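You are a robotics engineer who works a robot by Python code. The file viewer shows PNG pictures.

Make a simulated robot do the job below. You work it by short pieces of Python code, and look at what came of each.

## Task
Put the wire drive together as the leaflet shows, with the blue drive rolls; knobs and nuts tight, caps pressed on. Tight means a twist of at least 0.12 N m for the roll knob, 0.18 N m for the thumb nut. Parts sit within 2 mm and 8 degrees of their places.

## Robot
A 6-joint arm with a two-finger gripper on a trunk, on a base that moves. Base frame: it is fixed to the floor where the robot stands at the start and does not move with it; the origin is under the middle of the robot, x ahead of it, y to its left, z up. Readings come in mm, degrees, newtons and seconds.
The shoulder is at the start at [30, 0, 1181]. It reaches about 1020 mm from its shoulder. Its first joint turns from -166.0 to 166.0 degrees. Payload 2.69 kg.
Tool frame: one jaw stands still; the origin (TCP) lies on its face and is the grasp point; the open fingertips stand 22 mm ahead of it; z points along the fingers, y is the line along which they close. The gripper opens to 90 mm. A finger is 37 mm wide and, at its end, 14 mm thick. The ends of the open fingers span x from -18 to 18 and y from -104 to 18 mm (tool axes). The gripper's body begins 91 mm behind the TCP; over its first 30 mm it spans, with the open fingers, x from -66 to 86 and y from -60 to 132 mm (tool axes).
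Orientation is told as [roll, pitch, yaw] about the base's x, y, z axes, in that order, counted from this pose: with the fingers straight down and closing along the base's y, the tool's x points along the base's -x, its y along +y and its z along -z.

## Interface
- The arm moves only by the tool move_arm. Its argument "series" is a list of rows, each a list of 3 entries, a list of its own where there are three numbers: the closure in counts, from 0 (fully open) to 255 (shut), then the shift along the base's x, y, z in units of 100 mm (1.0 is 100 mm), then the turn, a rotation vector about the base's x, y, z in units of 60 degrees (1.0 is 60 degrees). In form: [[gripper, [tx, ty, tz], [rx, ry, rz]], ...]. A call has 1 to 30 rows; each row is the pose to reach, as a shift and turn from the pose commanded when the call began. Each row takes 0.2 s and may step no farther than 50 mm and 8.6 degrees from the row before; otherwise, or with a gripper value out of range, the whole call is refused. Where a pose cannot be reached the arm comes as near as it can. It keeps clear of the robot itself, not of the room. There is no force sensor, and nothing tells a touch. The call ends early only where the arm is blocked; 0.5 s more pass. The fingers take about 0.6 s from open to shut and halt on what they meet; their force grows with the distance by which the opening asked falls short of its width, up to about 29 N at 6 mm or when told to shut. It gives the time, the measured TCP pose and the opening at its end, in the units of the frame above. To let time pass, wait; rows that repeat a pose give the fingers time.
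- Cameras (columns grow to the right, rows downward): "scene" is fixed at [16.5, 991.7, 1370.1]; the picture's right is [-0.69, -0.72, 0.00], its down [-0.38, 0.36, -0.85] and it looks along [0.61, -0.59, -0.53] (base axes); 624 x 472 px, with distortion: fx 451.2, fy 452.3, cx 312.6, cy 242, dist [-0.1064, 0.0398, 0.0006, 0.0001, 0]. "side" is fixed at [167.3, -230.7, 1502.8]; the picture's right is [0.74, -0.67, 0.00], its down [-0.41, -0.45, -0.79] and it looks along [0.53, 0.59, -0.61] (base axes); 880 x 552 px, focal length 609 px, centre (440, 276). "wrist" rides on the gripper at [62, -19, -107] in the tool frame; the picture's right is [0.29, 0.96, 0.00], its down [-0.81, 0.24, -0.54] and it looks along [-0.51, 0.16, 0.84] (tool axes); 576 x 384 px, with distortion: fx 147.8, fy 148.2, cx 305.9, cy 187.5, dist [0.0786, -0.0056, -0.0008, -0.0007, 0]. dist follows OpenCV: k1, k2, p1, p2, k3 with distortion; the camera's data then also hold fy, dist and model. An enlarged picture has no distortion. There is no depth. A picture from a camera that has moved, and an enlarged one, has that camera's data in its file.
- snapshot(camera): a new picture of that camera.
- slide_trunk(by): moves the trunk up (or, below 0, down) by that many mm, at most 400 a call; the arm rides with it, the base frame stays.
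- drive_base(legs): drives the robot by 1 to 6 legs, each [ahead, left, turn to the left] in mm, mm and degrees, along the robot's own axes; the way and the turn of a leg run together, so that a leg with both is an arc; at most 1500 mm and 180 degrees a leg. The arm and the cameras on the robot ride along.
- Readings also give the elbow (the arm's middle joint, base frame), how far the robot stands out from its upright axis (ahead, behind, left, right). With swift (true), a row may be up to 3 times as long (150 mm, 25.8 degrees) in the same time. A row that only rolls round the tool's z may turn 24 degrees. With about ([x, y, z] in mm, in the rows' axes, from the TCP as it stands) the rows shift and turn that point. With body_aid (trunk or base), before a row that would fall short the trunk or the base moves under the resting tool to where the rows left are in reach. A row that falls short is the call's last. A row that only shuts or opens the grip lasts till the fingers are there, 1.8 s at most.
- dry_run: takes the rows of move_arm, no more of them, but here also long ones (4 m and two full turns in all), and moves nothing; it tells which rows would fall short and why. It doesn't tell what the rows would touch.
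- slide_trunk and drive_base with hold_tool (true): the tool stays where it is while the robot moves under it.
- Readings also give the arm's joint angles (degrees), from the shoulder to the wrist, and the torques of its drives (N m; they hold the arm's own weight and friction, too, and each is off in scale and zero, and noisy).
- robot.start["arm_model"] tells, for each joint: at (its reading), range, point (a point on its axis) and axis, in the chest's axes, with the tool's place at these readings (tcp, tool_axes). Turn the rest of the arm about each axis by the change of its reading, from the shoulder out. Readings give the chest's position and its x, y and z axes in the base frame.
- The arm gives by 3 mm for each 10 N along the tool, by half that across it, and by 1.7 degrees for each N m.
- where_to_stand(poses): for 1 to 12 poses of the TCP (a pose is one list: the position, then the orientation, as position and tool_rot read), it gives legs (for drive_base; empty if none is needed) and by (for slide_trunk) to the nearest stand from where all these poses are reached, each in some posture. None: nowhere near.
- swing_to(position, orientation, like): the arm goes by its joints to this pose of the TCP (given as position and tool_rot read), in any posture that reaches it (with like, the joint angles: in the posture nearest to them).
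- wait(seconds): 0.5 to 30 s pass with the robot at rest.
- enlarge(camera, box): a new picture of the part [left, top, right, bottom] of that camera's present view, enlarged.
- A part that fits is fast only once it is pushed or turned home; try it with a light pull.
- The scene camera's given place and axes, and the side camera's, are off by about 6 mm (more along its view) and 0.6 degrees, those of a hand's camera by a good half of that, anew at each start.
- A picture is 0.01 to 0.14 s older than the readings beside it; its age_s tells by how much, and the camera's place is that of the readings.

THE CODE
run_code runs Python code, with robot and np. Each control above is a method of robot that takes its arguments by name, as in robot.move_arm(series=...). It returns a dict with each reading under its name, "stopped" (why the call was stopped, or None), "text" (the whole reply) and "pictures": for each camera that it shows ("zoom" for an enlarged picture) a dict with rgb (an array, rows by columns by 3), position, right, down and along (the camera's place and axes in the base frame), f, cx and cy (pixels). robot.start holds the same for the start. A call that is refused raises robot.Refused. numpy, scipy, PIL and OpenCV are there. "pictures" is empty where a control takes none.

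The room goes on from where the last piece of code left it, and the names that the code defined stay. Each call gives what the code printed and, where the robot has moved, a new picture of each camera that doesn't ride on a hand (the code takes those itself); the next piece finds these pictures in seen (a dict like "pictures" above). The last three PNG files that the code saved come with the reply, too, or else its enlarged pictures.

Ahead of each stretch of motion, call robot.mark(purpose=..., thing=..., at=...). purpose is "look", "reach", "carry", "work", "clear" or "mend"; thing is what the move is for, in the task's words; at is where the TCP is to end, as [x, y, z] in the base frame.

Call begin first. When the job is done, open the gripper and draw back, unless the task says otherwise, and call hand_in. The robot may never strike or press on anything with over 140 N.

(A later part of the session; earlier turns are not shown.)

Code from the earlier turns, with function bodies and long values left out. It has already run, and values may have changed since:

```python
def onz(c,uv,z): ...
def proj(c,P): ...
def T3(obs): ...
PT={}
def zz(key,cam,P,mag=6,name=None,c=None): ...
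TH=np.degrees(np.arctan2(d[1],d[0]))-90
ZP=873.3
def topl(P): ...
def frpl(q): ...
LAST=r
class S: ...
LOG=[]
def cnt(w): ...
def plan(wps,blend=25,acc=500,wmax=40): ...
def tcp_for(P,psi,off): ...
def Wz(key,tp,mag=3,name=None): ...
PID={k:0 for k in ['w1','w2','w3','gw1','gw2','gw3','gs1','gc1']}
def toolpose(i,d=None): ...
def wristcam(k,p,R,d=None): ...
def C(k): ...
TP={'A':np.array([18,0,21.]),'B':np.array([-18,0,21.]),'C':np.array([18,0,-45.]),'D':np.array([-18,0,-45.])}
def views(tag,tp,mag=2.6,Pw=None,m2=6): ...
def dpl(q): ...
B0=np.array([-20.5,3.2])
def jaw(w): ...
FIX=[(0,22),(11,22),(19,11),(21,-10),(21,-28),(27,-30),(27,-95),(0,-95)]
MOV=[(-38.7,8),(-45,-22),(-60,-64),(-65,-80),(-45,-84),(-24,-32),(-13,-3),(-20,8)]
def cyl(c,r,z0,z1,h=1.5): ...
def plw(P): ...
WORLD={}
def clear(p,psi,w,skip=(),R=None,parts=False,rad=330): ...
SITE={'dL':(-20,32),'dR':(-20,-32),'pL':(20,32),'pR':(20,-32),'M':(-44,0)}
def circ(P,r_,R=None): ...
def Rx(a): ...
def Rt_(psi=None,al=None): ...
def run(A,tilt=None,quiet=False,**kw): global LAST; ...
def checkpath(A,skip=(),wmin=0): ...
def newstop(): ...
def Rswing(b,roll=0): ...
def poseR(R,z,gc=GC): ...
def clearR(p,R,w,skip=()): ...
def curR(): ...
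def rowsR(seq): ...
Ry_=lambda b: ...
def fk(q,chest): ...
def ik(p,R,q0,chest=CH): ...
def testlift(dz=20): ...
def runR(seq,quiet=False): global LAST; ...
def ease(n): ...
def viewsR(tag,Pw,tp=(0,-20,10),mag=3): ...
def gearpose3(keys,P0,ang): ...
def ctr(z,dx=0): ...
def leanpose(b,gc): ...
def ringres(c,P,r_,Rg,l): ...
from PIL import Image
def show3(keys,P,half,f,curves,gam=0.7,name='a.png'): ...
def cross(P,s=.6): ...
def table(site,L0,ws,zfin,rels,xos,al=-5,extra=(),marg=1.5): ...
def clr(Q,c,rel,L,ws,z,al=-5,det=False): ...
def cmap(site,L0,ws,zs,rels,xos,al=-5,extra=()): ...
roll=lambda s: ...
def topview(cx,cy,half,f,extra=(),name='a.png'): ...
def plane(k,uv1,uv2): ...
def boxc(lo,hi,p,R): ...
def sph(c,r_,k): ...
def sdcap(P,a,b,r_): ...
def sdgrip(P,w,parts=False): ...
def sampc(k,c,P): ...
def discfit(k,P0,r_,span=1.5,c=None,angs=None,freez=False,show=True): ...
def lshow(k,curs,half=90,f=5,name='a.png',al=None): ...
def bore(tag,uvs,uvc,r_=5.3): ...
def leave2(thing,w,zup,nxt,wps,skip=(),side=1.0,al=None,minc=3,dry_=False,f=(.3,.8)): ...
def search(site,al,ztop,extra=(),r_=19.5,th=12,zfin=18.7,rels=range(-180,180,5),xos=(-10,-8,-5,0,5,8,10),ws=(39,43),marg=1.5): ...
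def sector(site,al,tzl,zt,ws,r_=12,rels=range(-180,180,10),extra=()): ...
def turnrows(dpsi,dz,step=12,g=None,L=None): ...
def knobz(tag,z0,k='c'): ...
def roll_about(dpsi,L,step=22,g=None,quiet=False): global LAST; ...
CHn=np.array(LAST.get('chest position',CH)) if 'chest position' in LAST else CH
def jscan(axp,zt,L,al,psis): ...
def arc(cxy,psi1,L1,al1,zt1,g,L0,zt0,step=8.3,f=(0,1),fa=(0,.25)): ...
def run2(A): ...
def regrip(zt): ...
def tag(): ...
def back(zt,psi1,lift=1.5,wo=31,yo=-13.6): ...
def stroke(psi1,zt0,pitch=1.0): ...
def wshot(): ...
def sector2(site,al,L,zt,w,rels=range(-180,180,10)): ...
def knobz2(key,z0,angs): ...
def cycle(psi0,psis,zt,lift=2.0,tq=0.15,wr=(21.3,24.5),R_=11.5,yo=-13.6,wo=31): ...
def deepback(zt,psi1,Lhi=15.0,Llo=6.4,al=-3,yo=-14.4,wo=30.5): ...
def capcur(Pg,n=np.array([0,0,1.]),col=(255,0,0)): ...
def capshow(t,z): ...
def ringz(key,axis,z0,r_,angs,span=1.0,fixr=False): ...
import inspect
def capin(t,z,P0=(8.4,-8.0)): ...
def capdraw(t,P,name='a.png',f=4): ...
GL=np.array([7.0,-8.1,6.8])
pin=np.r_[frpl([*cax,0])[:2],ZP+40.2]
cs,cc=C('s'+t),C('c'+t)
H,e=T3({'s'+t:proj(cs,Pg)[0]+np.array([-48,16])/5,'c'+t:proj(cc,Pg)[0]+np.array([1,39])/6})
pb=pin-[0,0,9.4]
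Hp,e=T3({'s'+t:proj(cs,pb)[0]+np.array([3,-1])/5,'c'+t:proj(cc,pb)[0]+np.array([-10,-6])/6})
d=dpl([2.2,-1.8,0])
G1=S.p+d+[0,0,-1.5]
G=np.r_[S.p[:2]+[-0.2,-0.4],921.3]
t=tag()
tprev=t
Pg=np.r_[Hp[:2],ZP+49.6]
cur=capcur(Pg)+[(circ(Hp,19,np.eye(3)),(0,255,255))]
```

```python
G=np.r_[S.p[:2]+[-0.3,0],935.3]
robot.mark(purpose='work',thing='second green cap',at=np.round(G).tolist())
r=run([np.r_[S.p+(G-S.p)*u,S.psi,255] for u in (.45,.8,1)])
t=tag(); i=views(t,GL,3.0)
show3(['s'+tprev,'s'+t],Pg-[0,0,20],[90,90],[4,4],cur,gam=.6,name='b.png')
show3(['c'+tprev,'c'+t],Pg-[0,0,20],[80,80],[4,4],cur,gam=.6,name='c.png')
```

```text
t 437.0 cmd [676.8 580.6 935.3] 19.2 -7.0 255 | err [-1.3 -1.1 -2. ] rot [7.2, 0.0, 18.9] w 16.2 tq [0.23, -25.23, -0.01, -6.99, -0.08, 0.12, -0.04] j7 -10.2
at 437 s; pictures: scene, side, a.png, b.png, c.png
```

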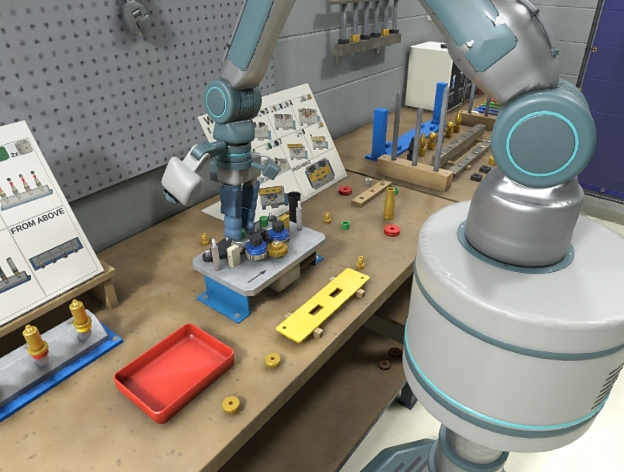

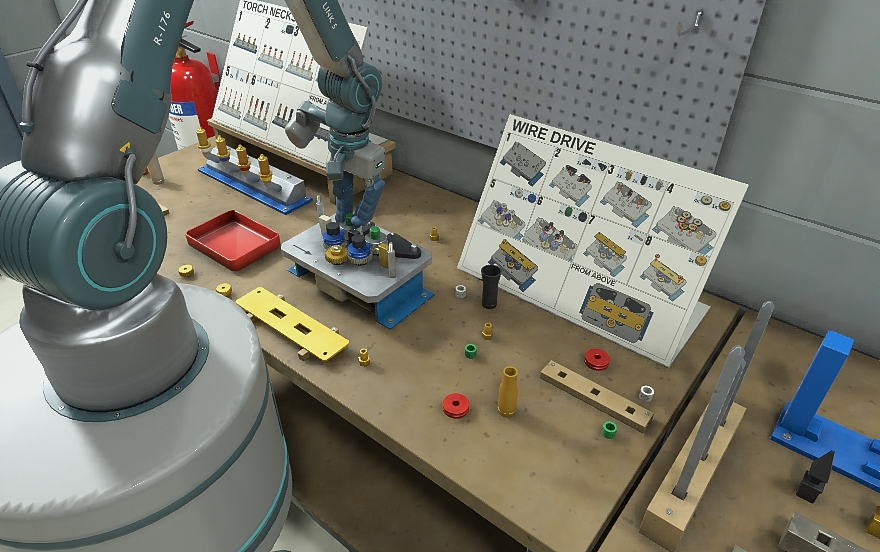

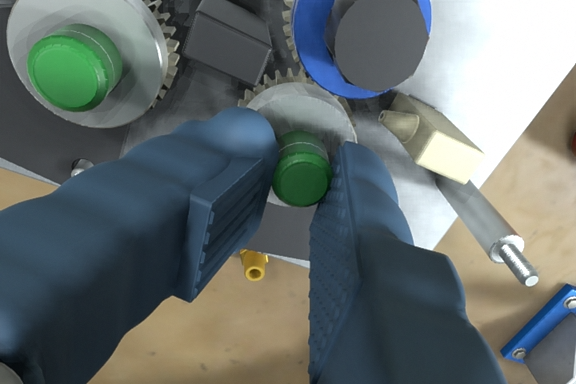

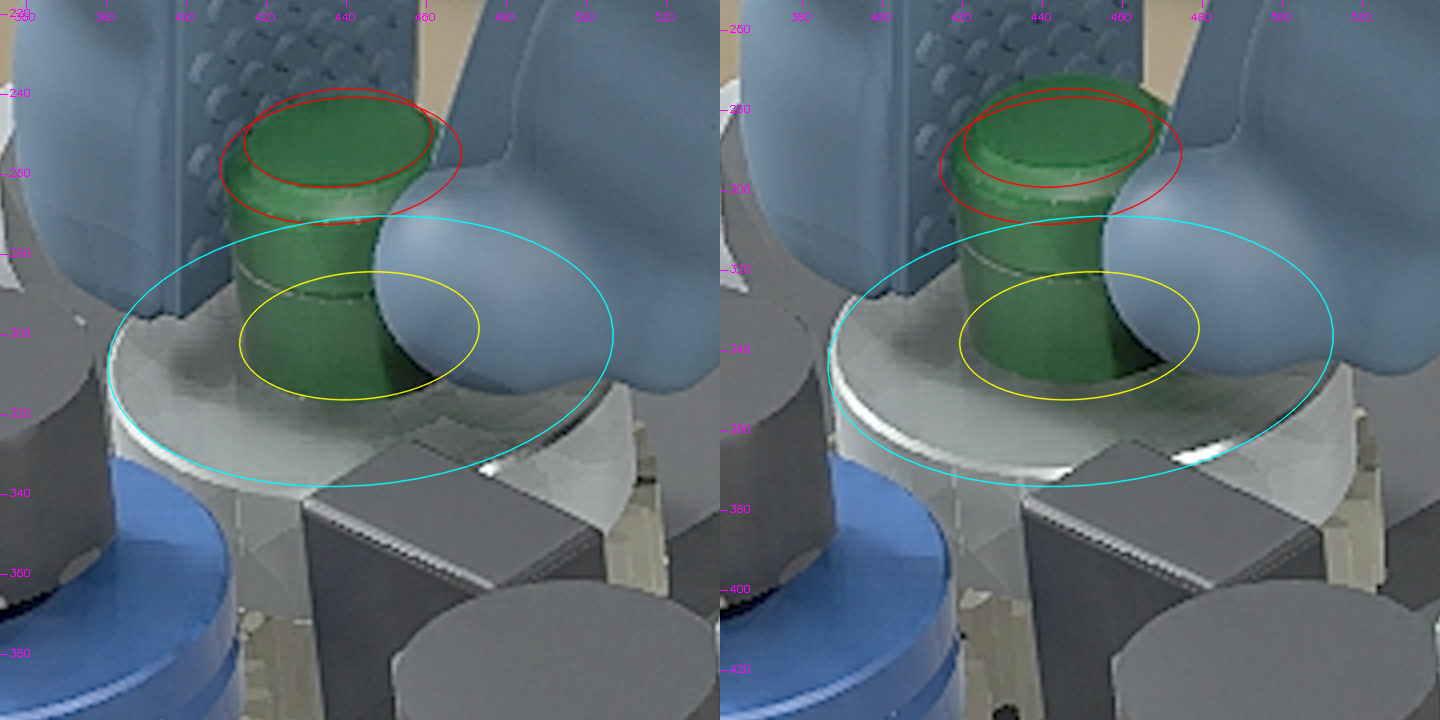

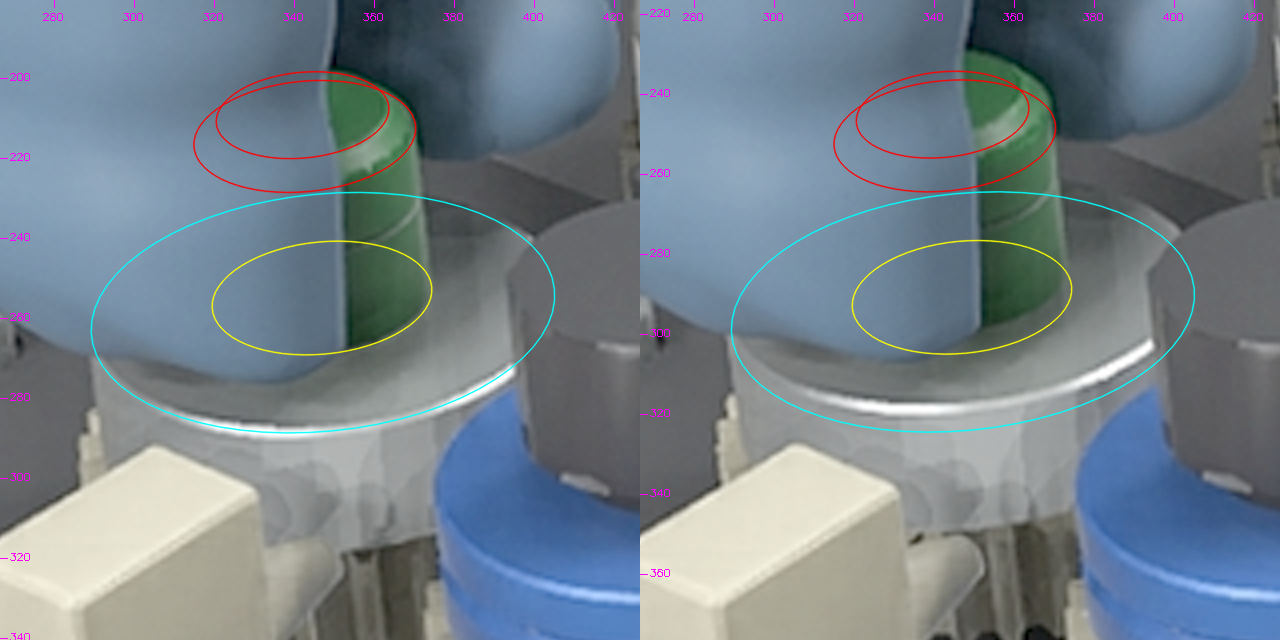

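```python
G=np.r_[S.p[:2],929.8]
robot.mark(purpose='work',thing='second green cap',at=np.round(G).tolist())
r=run([np.r_[S.p+(G-S.p)*u,S.psi,255] for u in (.55,1)])
t=tag(); i=views(t,GL,3.0)
show3(['s'+tprev,'s'+t],Pg-[0,0,20],[90,90],[4,4],cur,gam=.6,name='a.png')
WORLD['on_cL']=plw(cyl(SITE['pL'],9,31,49.6))
BC=(PT['brL']+PT['brR'])/2; print(BC,topl(BC))
zz('sBr','side',BC,5,'b.png'); zz('cBr','scene',BC,5,'c.png')
print(FIX,MOV,B0)
print(robot.start['arm_model']); print({k:LAST[k] for k in ['joint angles','elbow','trunk travel left (down, up)','robot x, y, heading','stands out','chest position']})
print(WORLD['trunk'].min(0),WORLD['trunk'].max(0))
for l in LOG:
    if np.hypot(l[0][0]-232,l[0][1]-367)<400 and l[0][0]>300: print(np.round(l[0]),round(l[1]),l[7])
```

```text
t 437.7 cmd [676.8 580.6 929.8] 19.2 -7.0 255 | err [-0.1 -1.1  1.4] rot [7.2, -0.1, 19.0] w 16.2 tq [0.39, -21.18, 0.2, -6.1, -0.2, -0.05, 0.03] j7 -10.3
[494.9871194  511.24643423 817.91297716] [-1.62894183e+02  1.34019431e-01 -5.71291594e+01]
[(0, 22), (11, 22), (19, 11), (21, -10), (21, -28), (27, -30), (27, -95), (0, -95)] [(-38.7, 8), (-45, -22), (-60, -64), (-65, -80), (-45, -84), (-24, -32), (-13, -3), (-20, 8)] [-20.5   3.2]
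{'at': [-38.14, 0.65, 0.0, 119.13, -0.03, 60.19, 38.16], 'range': [[-164.0, 164.0], [-84.0, 118.0], [0.0, 0.0], [2.0, 147.0], [-164.0, 164.0], [-115.0, 115.0], [-172.0, 172.0]], 'point': [[28.5, -0.9, -172.4], [28.2, -1.0, 0.7], [29.1, -0.3, 122.4], [62.3, 25.9, 405.9], [159.6, 102.3, 380.9], [333.5, 238.8, 254.9], [333.7, 238.9, 184.9]], 'axis': [[0.0015, 0.0009, -1.0], [-0.6176, 0.7865, -0.0003], [0.0, 0.0, 0.0], [-0.6176, 0.7865, -0.0003], [0.6833, 0.5365, -0.4952], [-0.6178, 0.7863, -0.0007], [0.0021, 0.0008, -1.0]], 'slides': [False, False, False, False, False, False, False], 'tcp': [334.0, 239.0, 16.9], 'tool_axes': [[-1.0, 0.0, -0.0021], [0.0, 1.0, 0.0008], [0.0021, 0.0008, -1.0]]}
{'joint angles': [-22.4, 37.1, 0.0, 114.7, 15.1, 28.3, -10.3], 'elbow': [483.9, 467.9, 1482.9], 'trunk travel left (down, up)': [-250.0, 290.0], 'robot x, y, heading': [199.1, 369.9, -0.3], 'stands out': [538.0, 270.0, 355.0, 270.0], 'chest position': [203.3, 368.1, 1181.2]}
[ -1.96097364 165.00975682 780.        ] [ 408.          574.99024318 1060.        ]
[608. 308. 843.] 92 [9.1, 43.1, 0.0, 131.6, 0.7, 5.3, -102.2]
[610. 310. 823.] 92 [8.6, 46.2, 0.0, 130.5, 1.0, 3.3, -101.9]
[610. 310. 823.] 92 [8.6, 46.3, 0.0, 130.2, 0.8, 3.7, -101.8]
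[610. 310. 843.] 92 [8.6, 42.9, 0.0, 131.3, 0.5, 5.9, -101.5]
[574. 287. 849.] -28 [16.5, 41.0, 0.0, 137.1, 81.4, 5.1, -70.5]
[570. 284. 825.] -28 [17.4, 45.3, 0.0, 136.6, 118.6, 5.8, -108.5]
[570. 284. 845.] -28 [17.1, 41.9, 0.0, 137.6, 96.1, 5.0, -85.7]
[523. 130. 854.] 55 [38.6, 42.7, 0.0, 127.2, -1.5, 18.3, -92.3]
[525. 127. 830.] 55 [38.7, 46.3, 0.0, 125.8, -1.9, 15.9, -91.9]
[525. 127. 845.] 55 [38.8, 44.1, 0.0, 126.4, -1.8, 17.4, -92.2]
[526. 203. 850.] 5 [32.8, 41.3, 0.0, 136.1, 38.8, 8.8, -76.4]
[527. 199. 826.] 5 [33.2, 45.5, 0.0, 134.6, 51.2, 7.0, -89.8]
[527. 199. 841.] 5 [33.2, 43.1, 0.0, 135.3, 41.7, 8.3, -80.2]
at 438 s; pictures: scene, side, a.png, b.png, c.png
```

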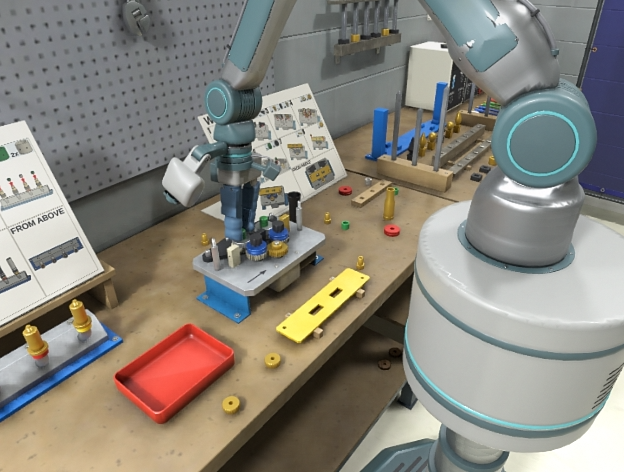

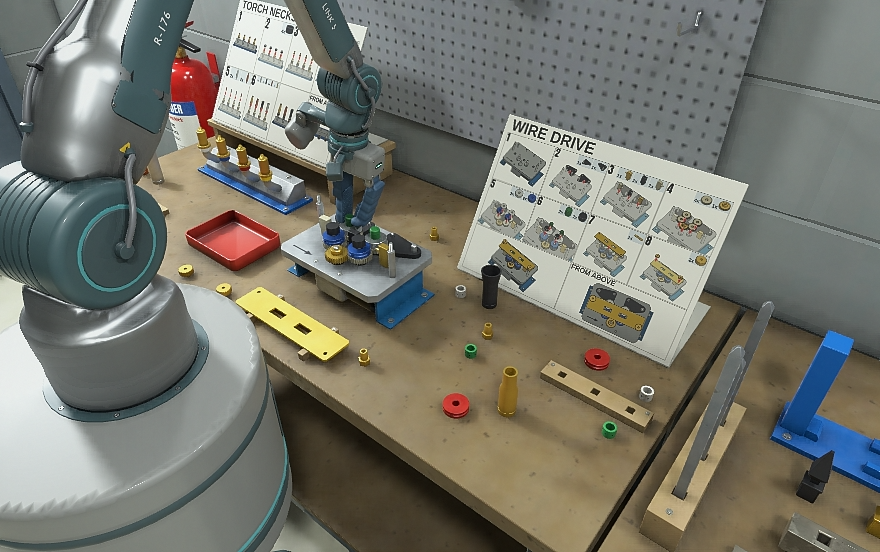

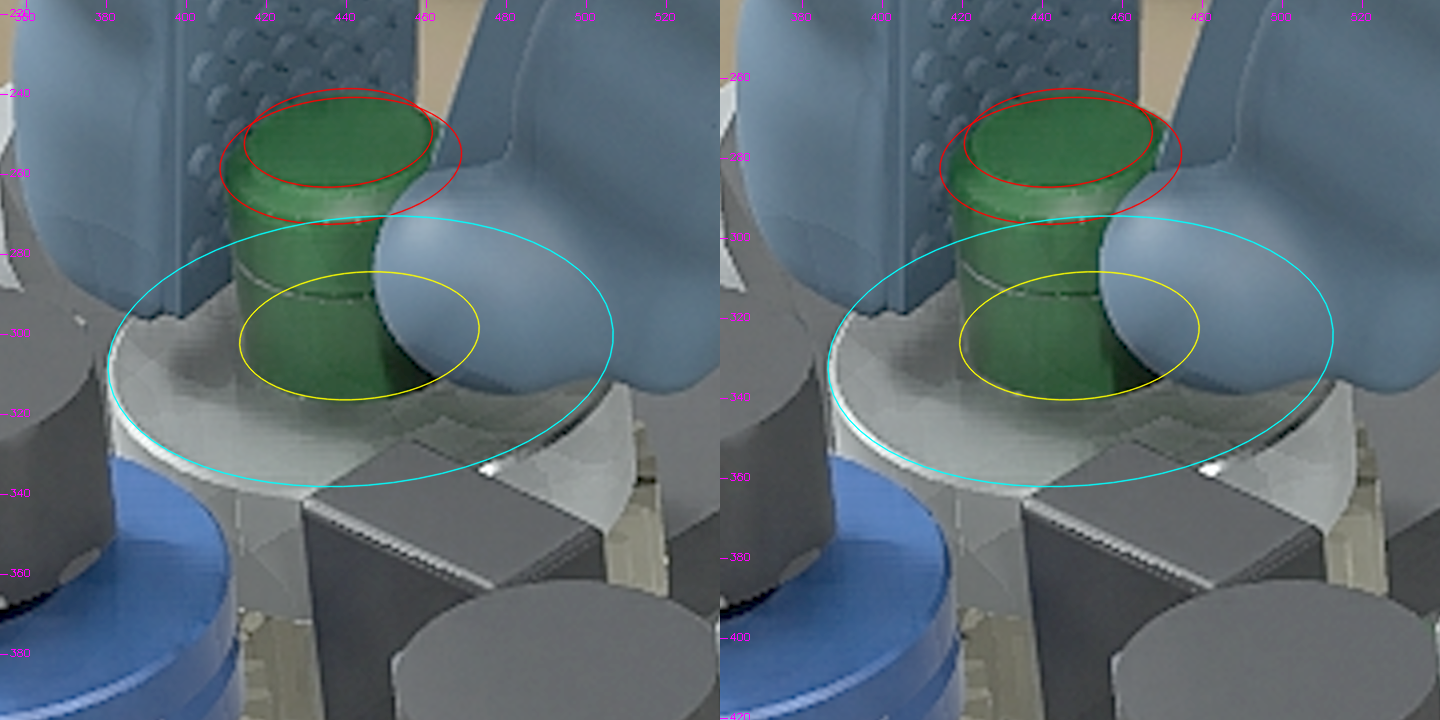

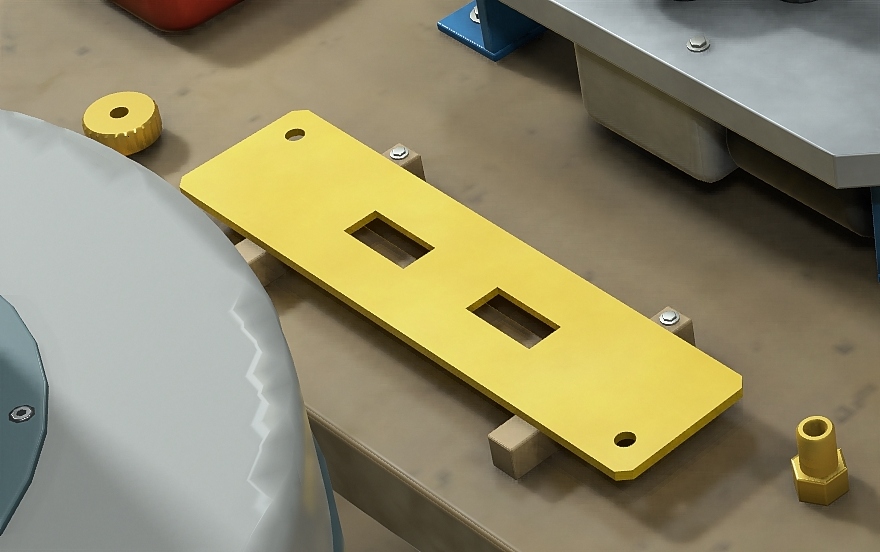

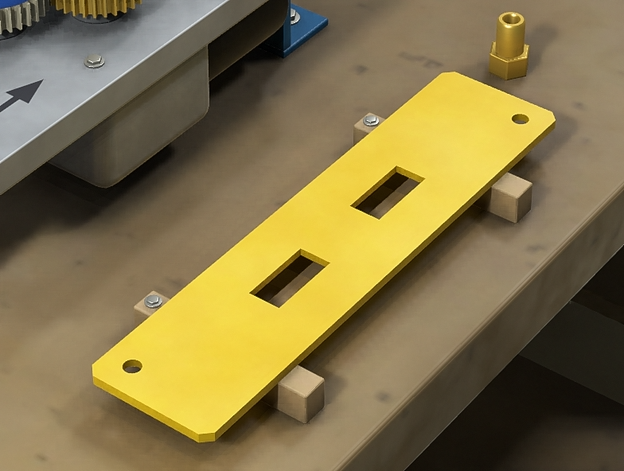

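```python
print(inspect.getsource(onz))
for uv in [(310,111),(292,111),(181,176),(181,187),(616,471),(632,471),(742,387),(742,375),(295,135),(625,439)]:
    print(uv,(topl(onz('sBr',uv,817.9))-topl(BC)).round(1))
for uv in [(441,72),(455,71.5),(554,112),(555,120),(215,432),(198,434),(93,378),(93,365),(520,119),(132,366)]:
    print(uv,(topl(onz('cBr',uv,817.9))-topl(BC)).round(1))
for w in (54,56,58,62,66,70): 
    J=jaw(w); print(w,J(B0).round(1),J(MOV).round(1).tolist())
CHn=np.array(LAST['chest position']); qn=np.array(LAST['joint angles'])
print(fk(qn,CHn)[0],LAST['position'])
psB=TH-90
for al in (-6,-3,0,3,6):
  for z in (823,850,880,930,960):
    P=np.r_[frpl([-162.9+28,0,0])[:2],z]; q=ik(P,Rt_(psB,al),np.array([-27,45,0,135,0,5,110.]),CHn); print(al,z,q.round(0))
```

```text
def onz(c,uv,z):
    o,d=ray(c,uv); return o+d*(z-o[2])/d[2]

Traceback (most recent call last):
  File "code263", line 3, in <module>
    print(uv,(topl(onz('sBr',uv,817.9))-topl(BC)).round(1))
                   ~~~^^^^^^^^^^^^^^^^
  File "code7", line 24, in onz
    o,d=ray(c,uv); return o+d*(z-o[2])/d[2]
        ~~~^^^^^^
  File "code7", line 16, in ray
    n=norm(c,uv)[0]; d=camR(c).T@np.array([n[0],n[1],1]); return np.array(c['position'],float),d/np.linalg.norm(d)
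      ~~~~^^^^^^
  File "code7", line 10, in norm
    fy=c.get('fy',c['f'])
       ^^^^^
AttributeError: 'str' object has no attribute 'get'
at 438 s; pictures: none, as the robot has not moved
```

```python
for uv in [(310,111),(292,111),(181,176),(181,187),(616,471),(632,471),(742,387),(742,375),(295,135),(625,439)]:
    print(uv,(topl(onz(C('sBr'),uv,817.9))-topl(BC)).round(1))
for uv in [(441,72),(455,71.5),(554,112),(555,120),(215,432),(198,434),(93,378),(93,365),(520,119),(132,366)]:
    print(uv,(topl(onz(C('cBr'),uv,817.9))-topl(BC)).round(1))
for w in (54,56,58,62,66,70): 
    J=jaw(w); print(w,J(B0).round(1),J(MOV).round(1).tolist())
CHn=np.array(LAST['chest position']); qn=np.array(LAST['joint angles'])
print(fk(qn,CHn)[0],LAST['position'])
psB=TH-90
for al in (-6,-3,0,3,6):
  for z in (823,850,880,930,960):
    P=np.r_[frpl([-162.9+28,0,0])[:2],z]; q=ik(P,Rt_(psB,al),np.array([-27,45,0,135,0,5,110.]),CHn); print(al,z,q.round(0))
```

```text
(310, 111) [ 27.9 110.6  -0. ]
(292, 111) [ 23.8 115.7  -0. ]
(181, 176) [-24.1 116.3  -0. ]
(181, 187) [-27.8 111.2  -0. ]
(616, 471) [ -27.6 -112.4   -0. ]
(632, 471) [ -24.4 -116.3   -0. ]
(742, 387) [  24.2 -115.9   -0. ]
(742, 375) [  28.2 -111.9   -0. ]
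(295, 135) [ 15.7 103.5  -0. ]
(625, 439) [ -16. -104.   -0.]
(441, 72) [  28.5 -112.5   -0. ]
(455, 71.5) [  24.  -116.3   -0. ]
(554, 112) [ -24.6 -116.6   -0. ]
(555, 120) [ -27.8 -112.1   -0. ]
(215, 432) [-27.9 111.7  -0. ]
(198, 434) [-23.8 116.   -0. ]
(93, 378) [ 23.3 116.8  -0. ]
(93, 365) [ 27.7 111.8  -0. ]
(520, 119) [ -16.  -104.1   -0. ]
(132, 366) [ 16.2 103.8  -0. ]
54 [-64.8   5.4] [[-83.1, 1.0], [-74.5, -28.4], [-67.9, -72.5], [-64.8, -89.0], [-45.2, -83.1], [-51.3, -27.3], [-55.3, 3.5], [-66.6, 9.9]]
56 [-66.8   5. ] [[-85.0, 0.2], [-75.7, -29.0], [-68.2, -73.0], [-64.6, -89.4], [-45.3, -83.0], [-52.5, -27.4], [-57.2, 3.2], [-68.7, 9.4]]
58 [-68.8   4.5] [[-86.9, -0.7], [-77.0, -29.7], [-68.4, -73.5], [-64.5, -89.8], [-45.3, -83.0], [-53.8, -27.6], [-59.2, 3.0], [-70.8, 8.9]]
62 [-72.8   3.4] [[-90.6, -2.6], [-79.4, -31.1], [-68.9, -74.4], [-64.2, -90.6], [-45.3, -82.9], [-56.4, -27.9], [-63.1, 2.4], [-75.0, 7.7]]
66 [-76.8   2.1] [[-94.3, -4.7], [-81.8, -32.7], [-69.3, -75.5], [-63.9, -91.3], [-45.4, -82.8], [-58.9, -28.4], [-67.1, 1.5], [-79.2, 6.3]]
70 [-80.8   0.6] [[-98.0, -7.0], [-84.2, -34.3], [-69.6, -76.5], [-63.6, -92.1], [-45.4, -82.8], [-61.5, -29.0], [-71.1, 0.5], [-83.4, 4.7]]
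[674.58584988 581.52290063 935.03363882] [676.7, 579.5, 931.2]
-6 823 [-28.  46.   0. 143.   8. -14. 101.]
-6 850 [-28.  41.   0. 144.  11. -11.  99.]
-6 880 [-28.  35.   0. 145.  19.  -6.  91.]
-6 930 [-28.  26.   0. 146. -37.   3. 146.]
-6 960 [-28.  20.   0. 146. -13.   9. 122.]
-3 823 [-28.  46.   0. 141.   6.  -9. 103.]
-3 850 [-28.  41.   0. 142.   9.  -6.  99.]
-3 880 [-28.  35.   0. 143.  35.  -2.  73.]
-3 930 [-28.  26.   0. 144.  -8.   7. 116.]
-3 960 [-28.  20.   0. 144.  -4.  12. 113.]
0 823 [-27.  46.   0. 139.   0.  -5. 108.]
0 850 [-27.  41.   0. 140.   0.  -1. 108.]
0 880 [-27.  35.   0. 142.  -0.   3. 108.]
0 930 [-27.  26.   0. 142.  -0.  11. 108.]
0 960 [-27.  21.   0. 142.  -0.  16. 108.]
3 823 [-26.  46.   0. 137.  92.   1.  15.]
3 850 [-26.  41.   0. 138.  15.   3.  92.]
3 880 [-26.  36.   0. 140.   7.   7. 100.]
3 930 [-26.  27.   0. 141.   3.  15. 104.]
3 960 [-26.  22.   0. 141.   3.  20. 105.]
6 823 [-26.  46.   0. 135.  21.   5.  86.]
6 850 [-26.  42.   0. 137.  13.   8.  94.]
6 880 [-26.  36.   0. 138.   8.  12.  98.]
6 930 [-26.  28.   0. 139.   5.  19. 102.]
6 960 [-26.  23.   0. 139.   4.  24. 103.]
at 438 s; pictures: none, as the robot has not moved
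```

```python
psB=TH-90; alB=-3.5
def Lv(P,al): return Rx(al)@np.array(P,float)
print(Lv([0,-66.8,5.0],alB),Lv([0,0,22],alB),Lv([0,0,7.3],alB))
LB=np.array([0,-31.5,7.3])      # bridge top centre in the level frame before closing (3.9 mm from the pad)
GBr=tcp_for(np.r_[BC[:2],817.9],psB,LB); print(GBr)
for dz in (0,10,28): print(clear(GBr+[0,0,dz],psB,65,skip=('bridge',),R=Rt_(psB,alB)))
PB=tcp_for(frpl([0,0,56]),psB,[0,-27.55,7.3])
for w in (56,62,65): print(w,clear(PB,psB,w,R=Rt_(psB,alB)))
HB=GBr+[0,0,28+92]
wps=[([600,548,968],-35,cnt(50),200,40),(HB,psB,cnt(65),200)]
A=leave2('second green cap',23,968,'yellow bridge',wps,skip=('on_cL',),side=1.5,al=alB,dry_=True); print(A.round(0))
q=qn.copy()
for a in A[::2]:
    q=ik(a[:3],Rt_(a[3],a[5]),q,CHn); print(q.round(0))
```

```text
[  0.         -66.37016184   9.06871643] [ 0.          1.34306787 21.95896557] [0.         0.44565434 7.28638403]
[526.08283978 516.27695847 825.2       ]
[(19.6, 'plate', 0), (-21.2, 'on_kR', 1)]
[(19.3, 'plate', 0), (-11.4, 'on_kR', 1)]
[(21.6, 'plate', 0), (6.5, 'on_kR', 1)]
56 [(5.2, 'on_kL', 2), (99, '', 0)]
62 [(6.9, 'on_cL', 0), (99, '', 0)]
65 [(6.9, 'on_cL', 0), (99, '', 0)]
path 15 rows [(4.2, 'armL', 0, [677.0, 581.0, 934.0, 19.0]), (78.6, 'trunk', 0, [526.0, 516.0, 945.0, -81.0])]
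every row is in reach
[[676. 582. 939.  19. 190.  -7.]
 [673. 580. 961.  17. 186.  -7.]
 [662. 575. 967.   9. 175.  -7.]
 [650. 570. 968.   1. 164.  -7.]
 [639. 566. 968.  -7. 153.  -7.]
 [628. 561. 968. -15. 142.  -7.]
 [617. 556. 967. -23. 131.  -6.]
 [605. 550. 966. -31. 121.  -5.]
 [594. 545. 964. -38. 112.  -5.]
 [581. 540. 962. -46. 103.  -4.]
 [569. 535. 958. -54.  95.  -4.]
 [556. 529. 955. -62.  88.  -4.]
 [544. 524. 951. -70.  81.  -4.]
 [531. 519. 947. -78.  74.  -4.]
 [526. 516. 945. -81.  71.  -4.]]
[-22.  37.   0. 114.  14.  29.  -9.]
[-22.  32.   0. 118.  14.  29.   2.]
[-23.  29.   0. 124.  15.  25.  17.]
[-24.  27.   0. 129.  12.  21.  36.]
[-25.  25.   0. 133.   7.  18.  57.]
[-26.  24.   0. 137.   2.  16.  78.]
[-27.  23.   0. 141.  -2.  12.  99.]
[-28.  23.   0. 144.  -7.   9. 115.]
at 438 s; pictures: scene, side
```

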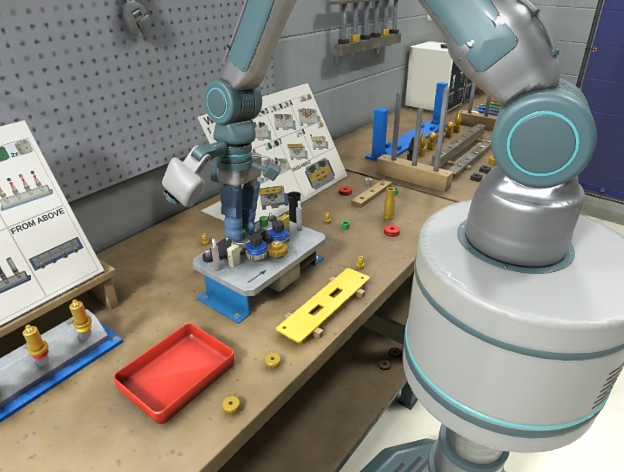

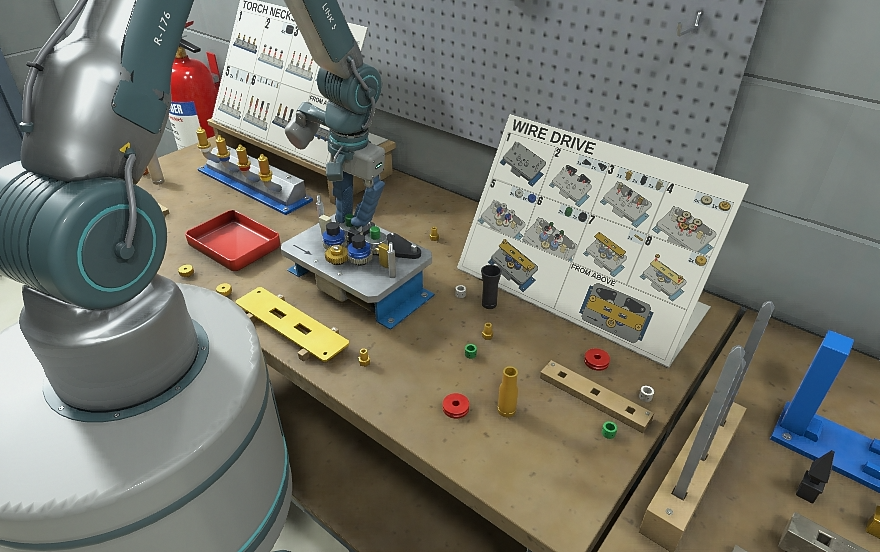

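```python
psB=TH+90; DB=np.array([-100,-120,0.])
GBr=tcp_for(np.r_[BC[:2],817.9],psB,LB); print(GBr)
TR0=WORLD['trunk'].copy(); WORLD['trunk']=TR0+DB
for dz in (0,10,28): print(clear(GBr+[0,0,dz],psB,65,skip=('bridge',),R=Rt_(psB,alB)))
PB=tcp_for(frpl([0,0,56]),psB,[0,-27.55,7.3])
for w in (56,62,65): print(w,clear(PB,psB,w,R=Rt_(psB,alB)))
PB2=tcp_for(frpl([0,0,56]),psB-180,[0,-27.55,7.3])
for P in [GBr,GBr+[0,0,30],GBr+[0,0,150],PB]:
    print(ik(P,Rt_(psB,alB),np.array([-37,45,0,125,0,15,-60.]),CHn+DB).round(0))
WORLD['trunk']=TR0
HB=np.r_[(GBr-DB)[:2],985]
wps=[(HB,psB,cnt(65),200)]
A=leave2('second green cap',23,985,'yellow bridge',wps,skip=('on_cL',),side=1.5,al=alB,dry_=True); print(A.round(0))
print([clear(HB+DB*u,psB,65,skip=('trunk',),R=Rt_(psB,alB)) for u in (0,.3,.6,1)])
```

```text
[463.89139902 506.21590999 825.2       ]
[(26.0, 'plate', 1), (54.9, 'plate', 0)]
[(23.1, 'plate', 1), (61.8, 'plate', 0)]
[(17.0, 'plate', 1), (76.0, 'plate', 0)]
56 [(3.5, 'on_kL', 0), (99, '', 0)]
62 [(3.5, 'on_kL', 0), (99, '', 0)]
65 [(3.5, 'on_kL', 0), (99, '', 0)]
[-37.  48.   0. 122.   7.  14. -69.]
[-37.  44.   0. 123.   6.  17. -68.]
[-37.  28.   0. 124.   3.  31. -65.]
[-29.  46.   0.  95.   2.  43. -71.]
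path 13 rows [(4.2, 'armL', 0, [677.0, 581.0, 934.0, 19.0]), (99,)]
every row is in reach
[[676. 582. 939.  19. 190.  -7.]
 [676. 582. 965.  19. 190.  -7.]
 [666. 586. 981.  26. 179.  -7.]
 [655. 590. 985.  34. 168.  -7.]
 [644. 595. 985.  42. 156.  -7.]
 [633. 599. 985.  50. 145.  -6.]
 [622. 603. 985.  57. 133.  -5.]
 [612. 607. 985.  65. 121.  -5.]
 [601. 612. 985.  73. 110.  -4.]
 [590. 616. 985.  81.  98.  -4.]
 [579. 620. 985.  88.  87.  -4.]
 [568. 624. 985.  96.  76.  -4.]
 [564. 626. 985.  99.  71.  -4.]]
[[(27.2, 'pins', 2), (99, '', 0)], [(53.1, 'pins', 2), (99, '', 0)], [(99, '', 0), (99, '', 0)], [(99, '', 0), (99, '', 0)]]
at 438 s; pictures: scene, side
```

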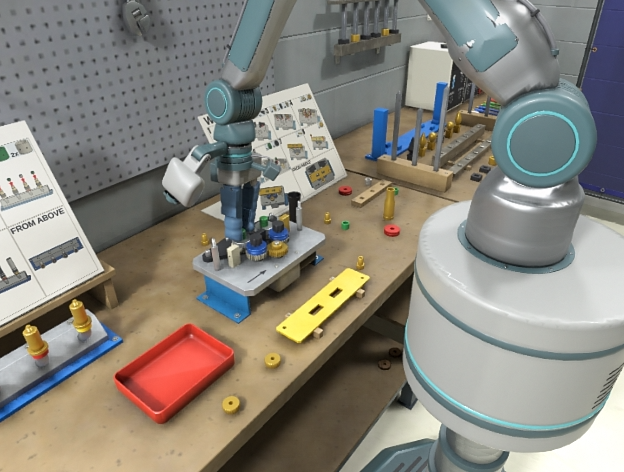

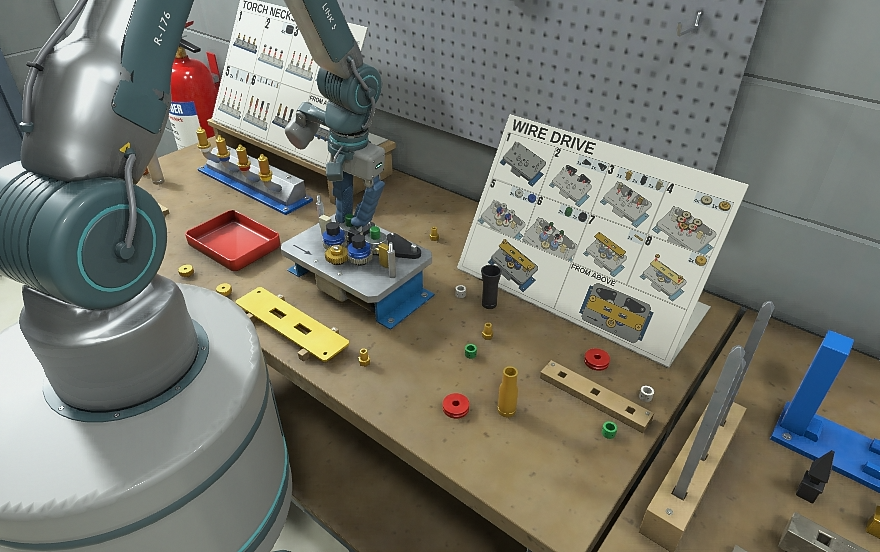

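```python
r=leave2('second green cap',23,985,'yellow bridge',wps,skip=('on_cL',),side=1.5,al=alB)
pre=dict(LAST); print(pre['robot x, y, heading'],pre['chest position'])
h=np.radians(pre['robot x, y, heading'][2]); d=DB[:2]+dpl([-5,0,0])[:2]
leg=[float(d@[np.cos(h),np.sin(h)]),float(d@[-np.sin(h),np.cos(h)]),0.0]
robot.mark(purpose='reach',thing='yellow bridge',at=np.round(S.p+np.r_[d,0]).tolist())
r=robot.drive_base(legs=[leg]); print(r['text'])
```

```text
path 13 rows [(4.2, 'armL', 0, [677.0, 581.0, 934.0, 19.0]), (99,)]
t 441.9 cmd [563.9 626.2 985. ] 99.2 -3.5 71 | err [-1.3 -0.9 -1. ] rot [3.9, 0.0, 99.0] w 65.2 tq [-0.12, -19.66, 0.12, -7.22, 0.04, 0.15, -0.01] j7 -65.2
[199.0, 369.9, -0.3] [201.4, 368.4, 1179.5]
time_s: 443.7
position: [457.0, 503.6, 984.0]
tool_rot: [4.0, 0.0, 99.1]
width: 65.2
joint angles: [-37.0, 25.9, 0.0, 124.4, 3.3, 33.1, -65.2]
joint torques: [0.0, -19.59, 0.3, -6.97, 0.12, 0.0, -0.03]
elbow: [295.9, 373.6, 1528.9]
trunk travel left (down, up): [-250.0, 290.0]
robot x, y, heading: [99.2, 242.8, -0.1]
stands out: [446.0, 270.0, 323.0, 270.0]
chest position: [97.1, 247.7, 1180.6]
chest axes: [[1.0, -0.0025, -0.002], [0.0025, 1.0, -0.0012], [0.002, 0.0012, 1.0]]
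at 444 s; pictures: scene, side
```

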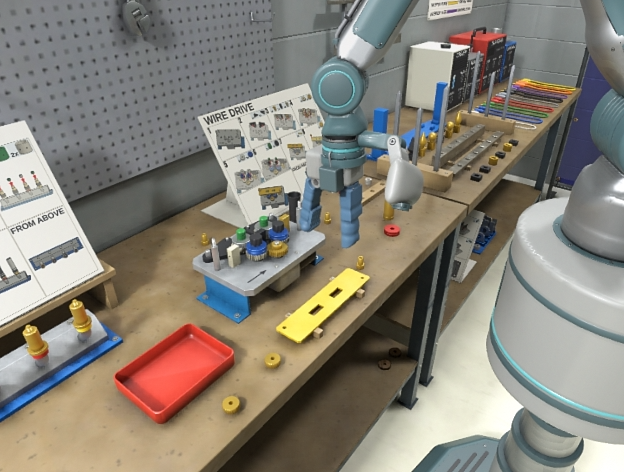

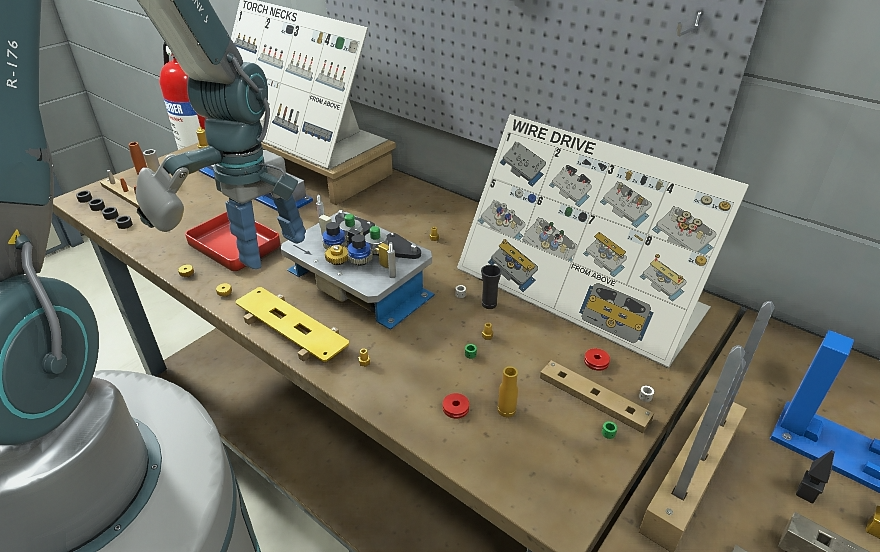

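```python
dpos=np.array(r['position'])-np.array(pre['position']); S.p=S.p+dpos; S.psi+=r['tool_rot'][2]-pre['tool_rot'][2]; LAST=r
CHn=np.array(r['chest position']); qn=np.array(r['joint angles']); WORLD['trunk']=TR0+np.r_[dpos[:2],0]
print(S.p,S.psi); print({k:np.round(v,1) for k,v in TP.items()})
t=tag(); i=newstop(); Wz('w'+t,[0,-40,150],1.8,'a.png'); PID['w'+t]=i
zz('sAs','side',frpl([0,0,25]),6,'b.png'); zz('cAs','scene',frpl([0,0,25]),6,'c.png')
p_,R_=toolpose(i); cw=wristcam('w'+t,p_,R_)
for n in ['brL','brR','bs1','bs2','scr1','scr2','postL','postR','nut1','shM']: print(n,proj(cw,PT[n])[0].round(1))
```

```text
[458.29139902 504.51590999 985.        ] 99.28943611513498
{'A': array([14.9,  0.5, 21.6]), 'B': array([-14.9,   0.4,  21.6]), 'C': array([ 14.6,   0.6, -44.5]), 'D': array([-14.6,   0.5, -44.4]), 'S1': array([ -9.6,  20.3, -84.8]), 'S2': array([  8.8,  20.7, -84.7])}
brL [253.8 273. ]
brR [338.8  41.8]
bs1 [240.1 239.4]
bs2 [261.4  72.4]
scr1 [142.1 201.7]
scr2 [136.2 105.8]
postL [-61.1 315.3]
postR [-263.1 -314.7]
nut1 [271.1 321.6]
shM [ 65.  151.8]
at 444 s; pictures: a.png, b.png, c.png
```

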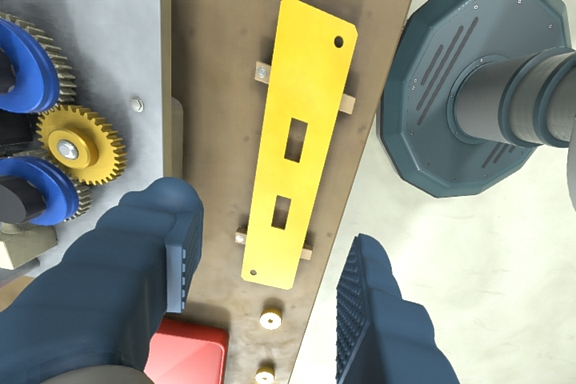

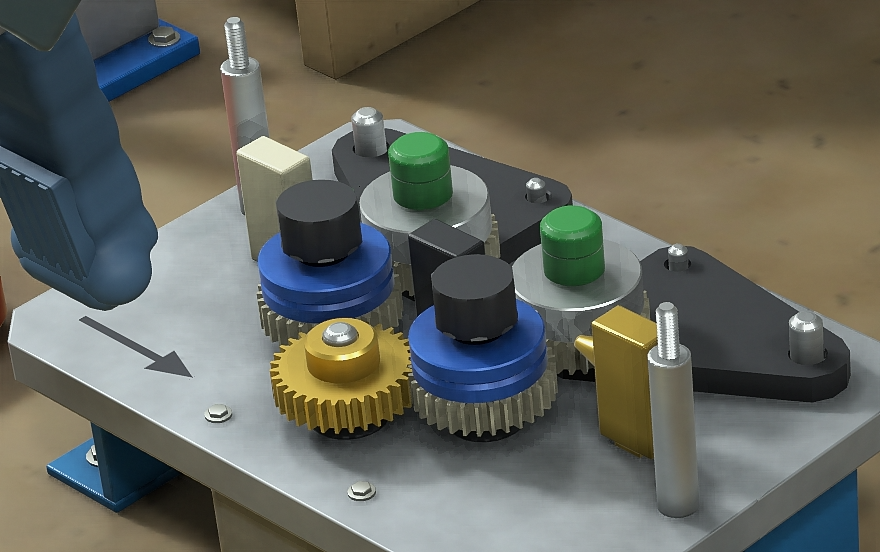

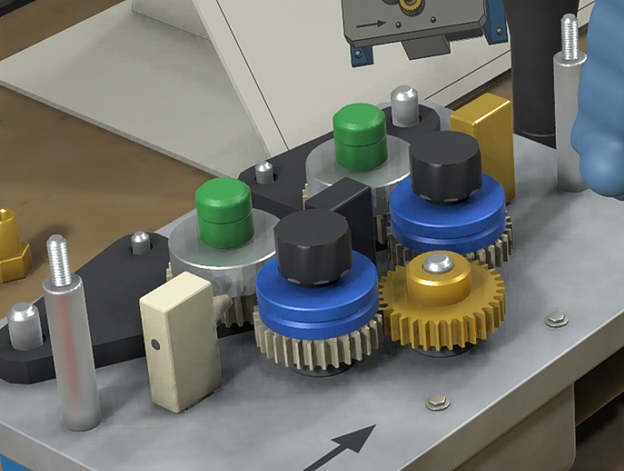

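```python
def enl(cam,box,name):
    r_=robot.enlarge(camera=cam,box=box); p=r_['pictures']['zoom']; Image.fromarray(p['rgb']).save(name); return p
enl('side',[478,195,638,295],'a.png'); enl('side',[560,245,720,345],'b.png')
cur=capcur(frpl([20.1,-31.9,49.6]))+capcur(frpl([20.3,31.7,49.6]))
show3(['sAs','cAs'],frpl([20,0,40]),[140,130],[3,3],cur,gam=.7,name='c.png')
```

```text
at 444 s; pictures: a.png, b.png, c.png
```

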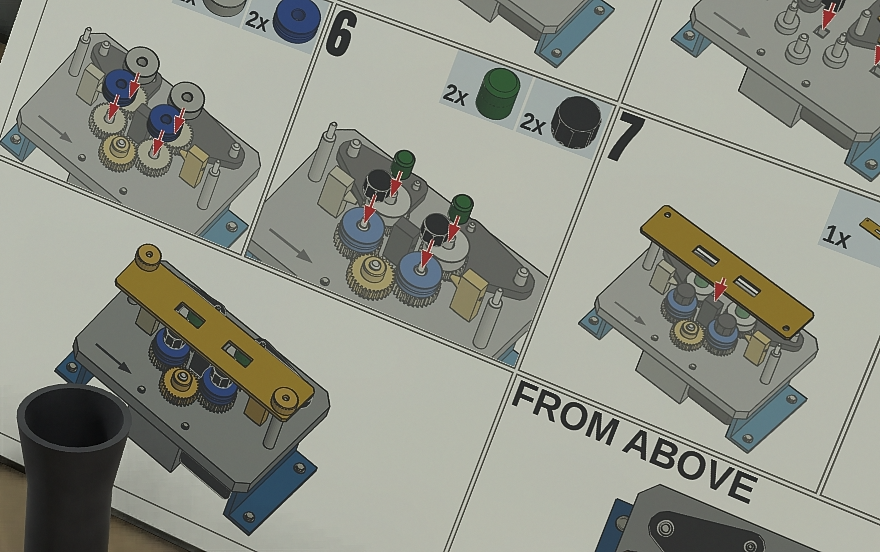

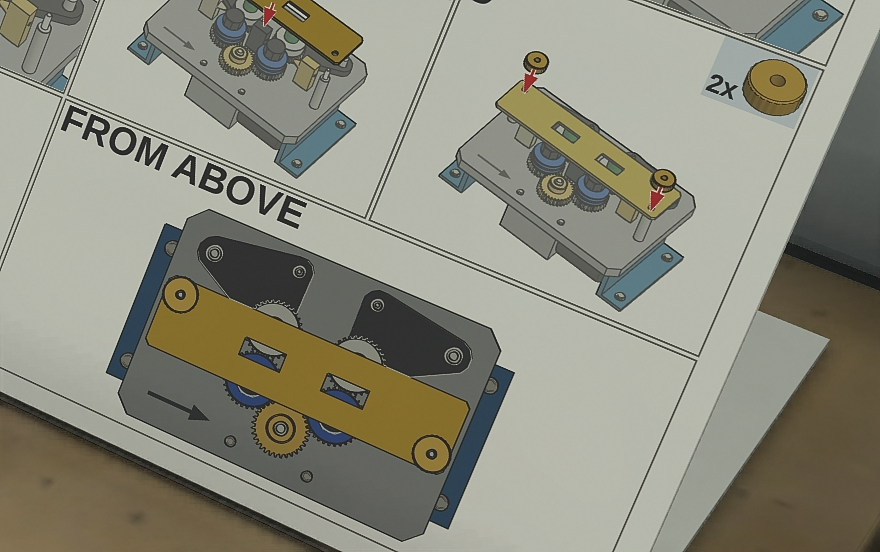

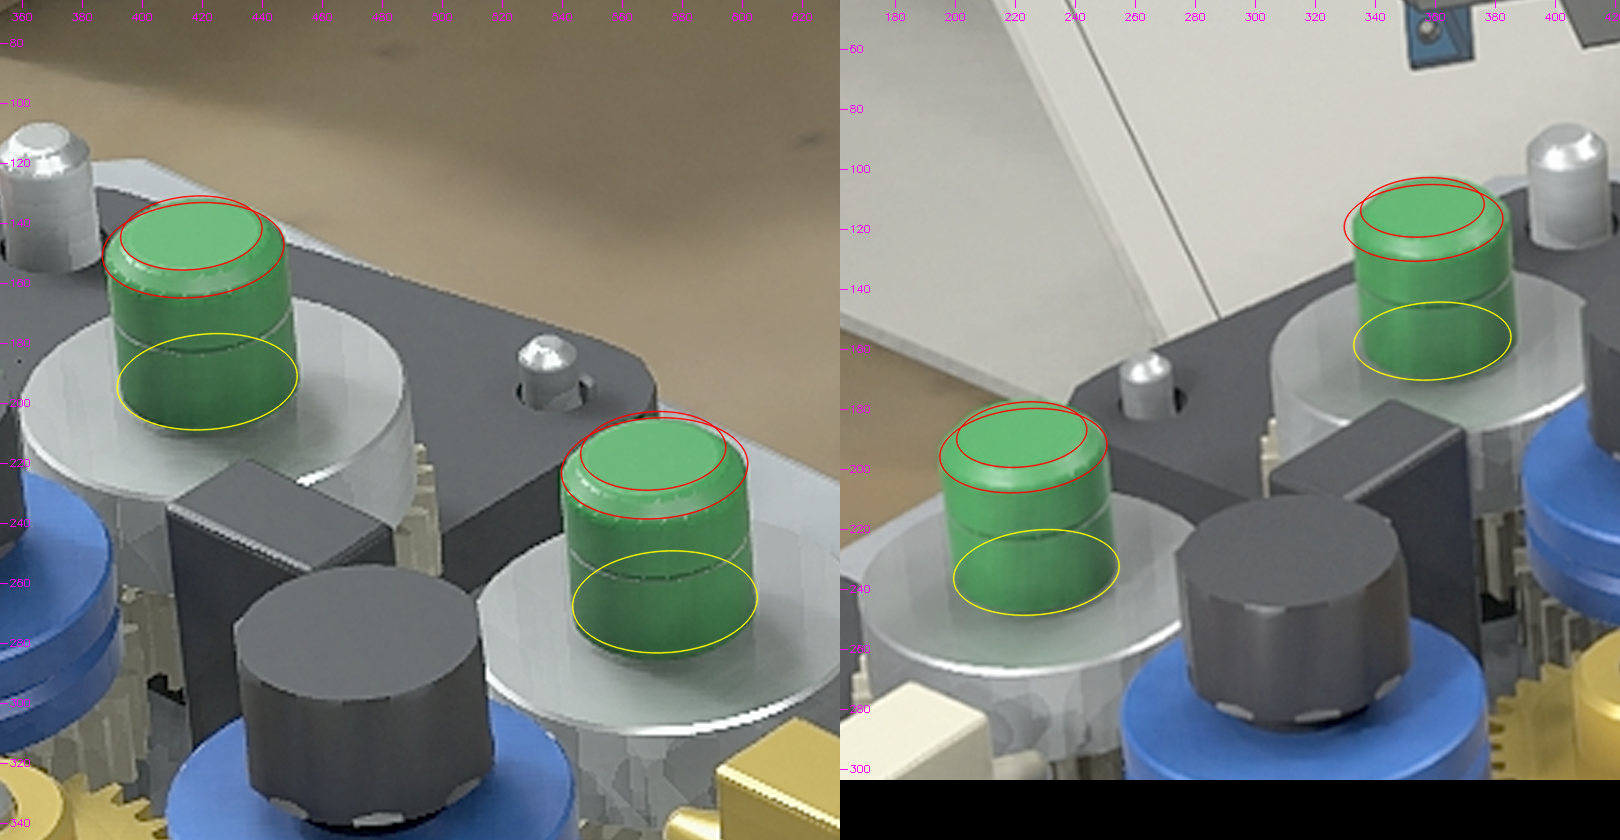

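```python
HB=GBr+[1.0,1.0,27]
A=plan([([S.p[0]+2,S.p[1]+1,890],psB,S.g,200,25),(HB,psB,S.g,120)])
print(checkpath(A))
robot.mark(purpose='reach',thing='yellow bridge',at=np.round(HB).tolist())
r=run(A); print(r['joint angles'])
t=tag(); i=views(t,[0,-31,34],1.5,m2=4)
```

```text
path 6 rows [(12.9, 'bridge', 0, [465.0, 507.0, 852.0, 99.0]), (74.6, 'plate', 0, [465.0, 507.0, 852.0, 99.0])]
12.9
t 445.9 cmd [464.9 507.2 852.2] 99.2 -3.5 71 | err [-0.7 -0.5 -2.6] rot [4.0, 0.0, 99.1] w 65.2 tq [-0.16, -23.02, 0.18, -3.86, 0.16, 0.01, -0.03] j7 -68.6
[-36.6, 44.2, 0.0, 122.0, 6.1, 17.3, -68.6]
at 446 s; pictures: scene, side, a.png, b.png, c.png
```

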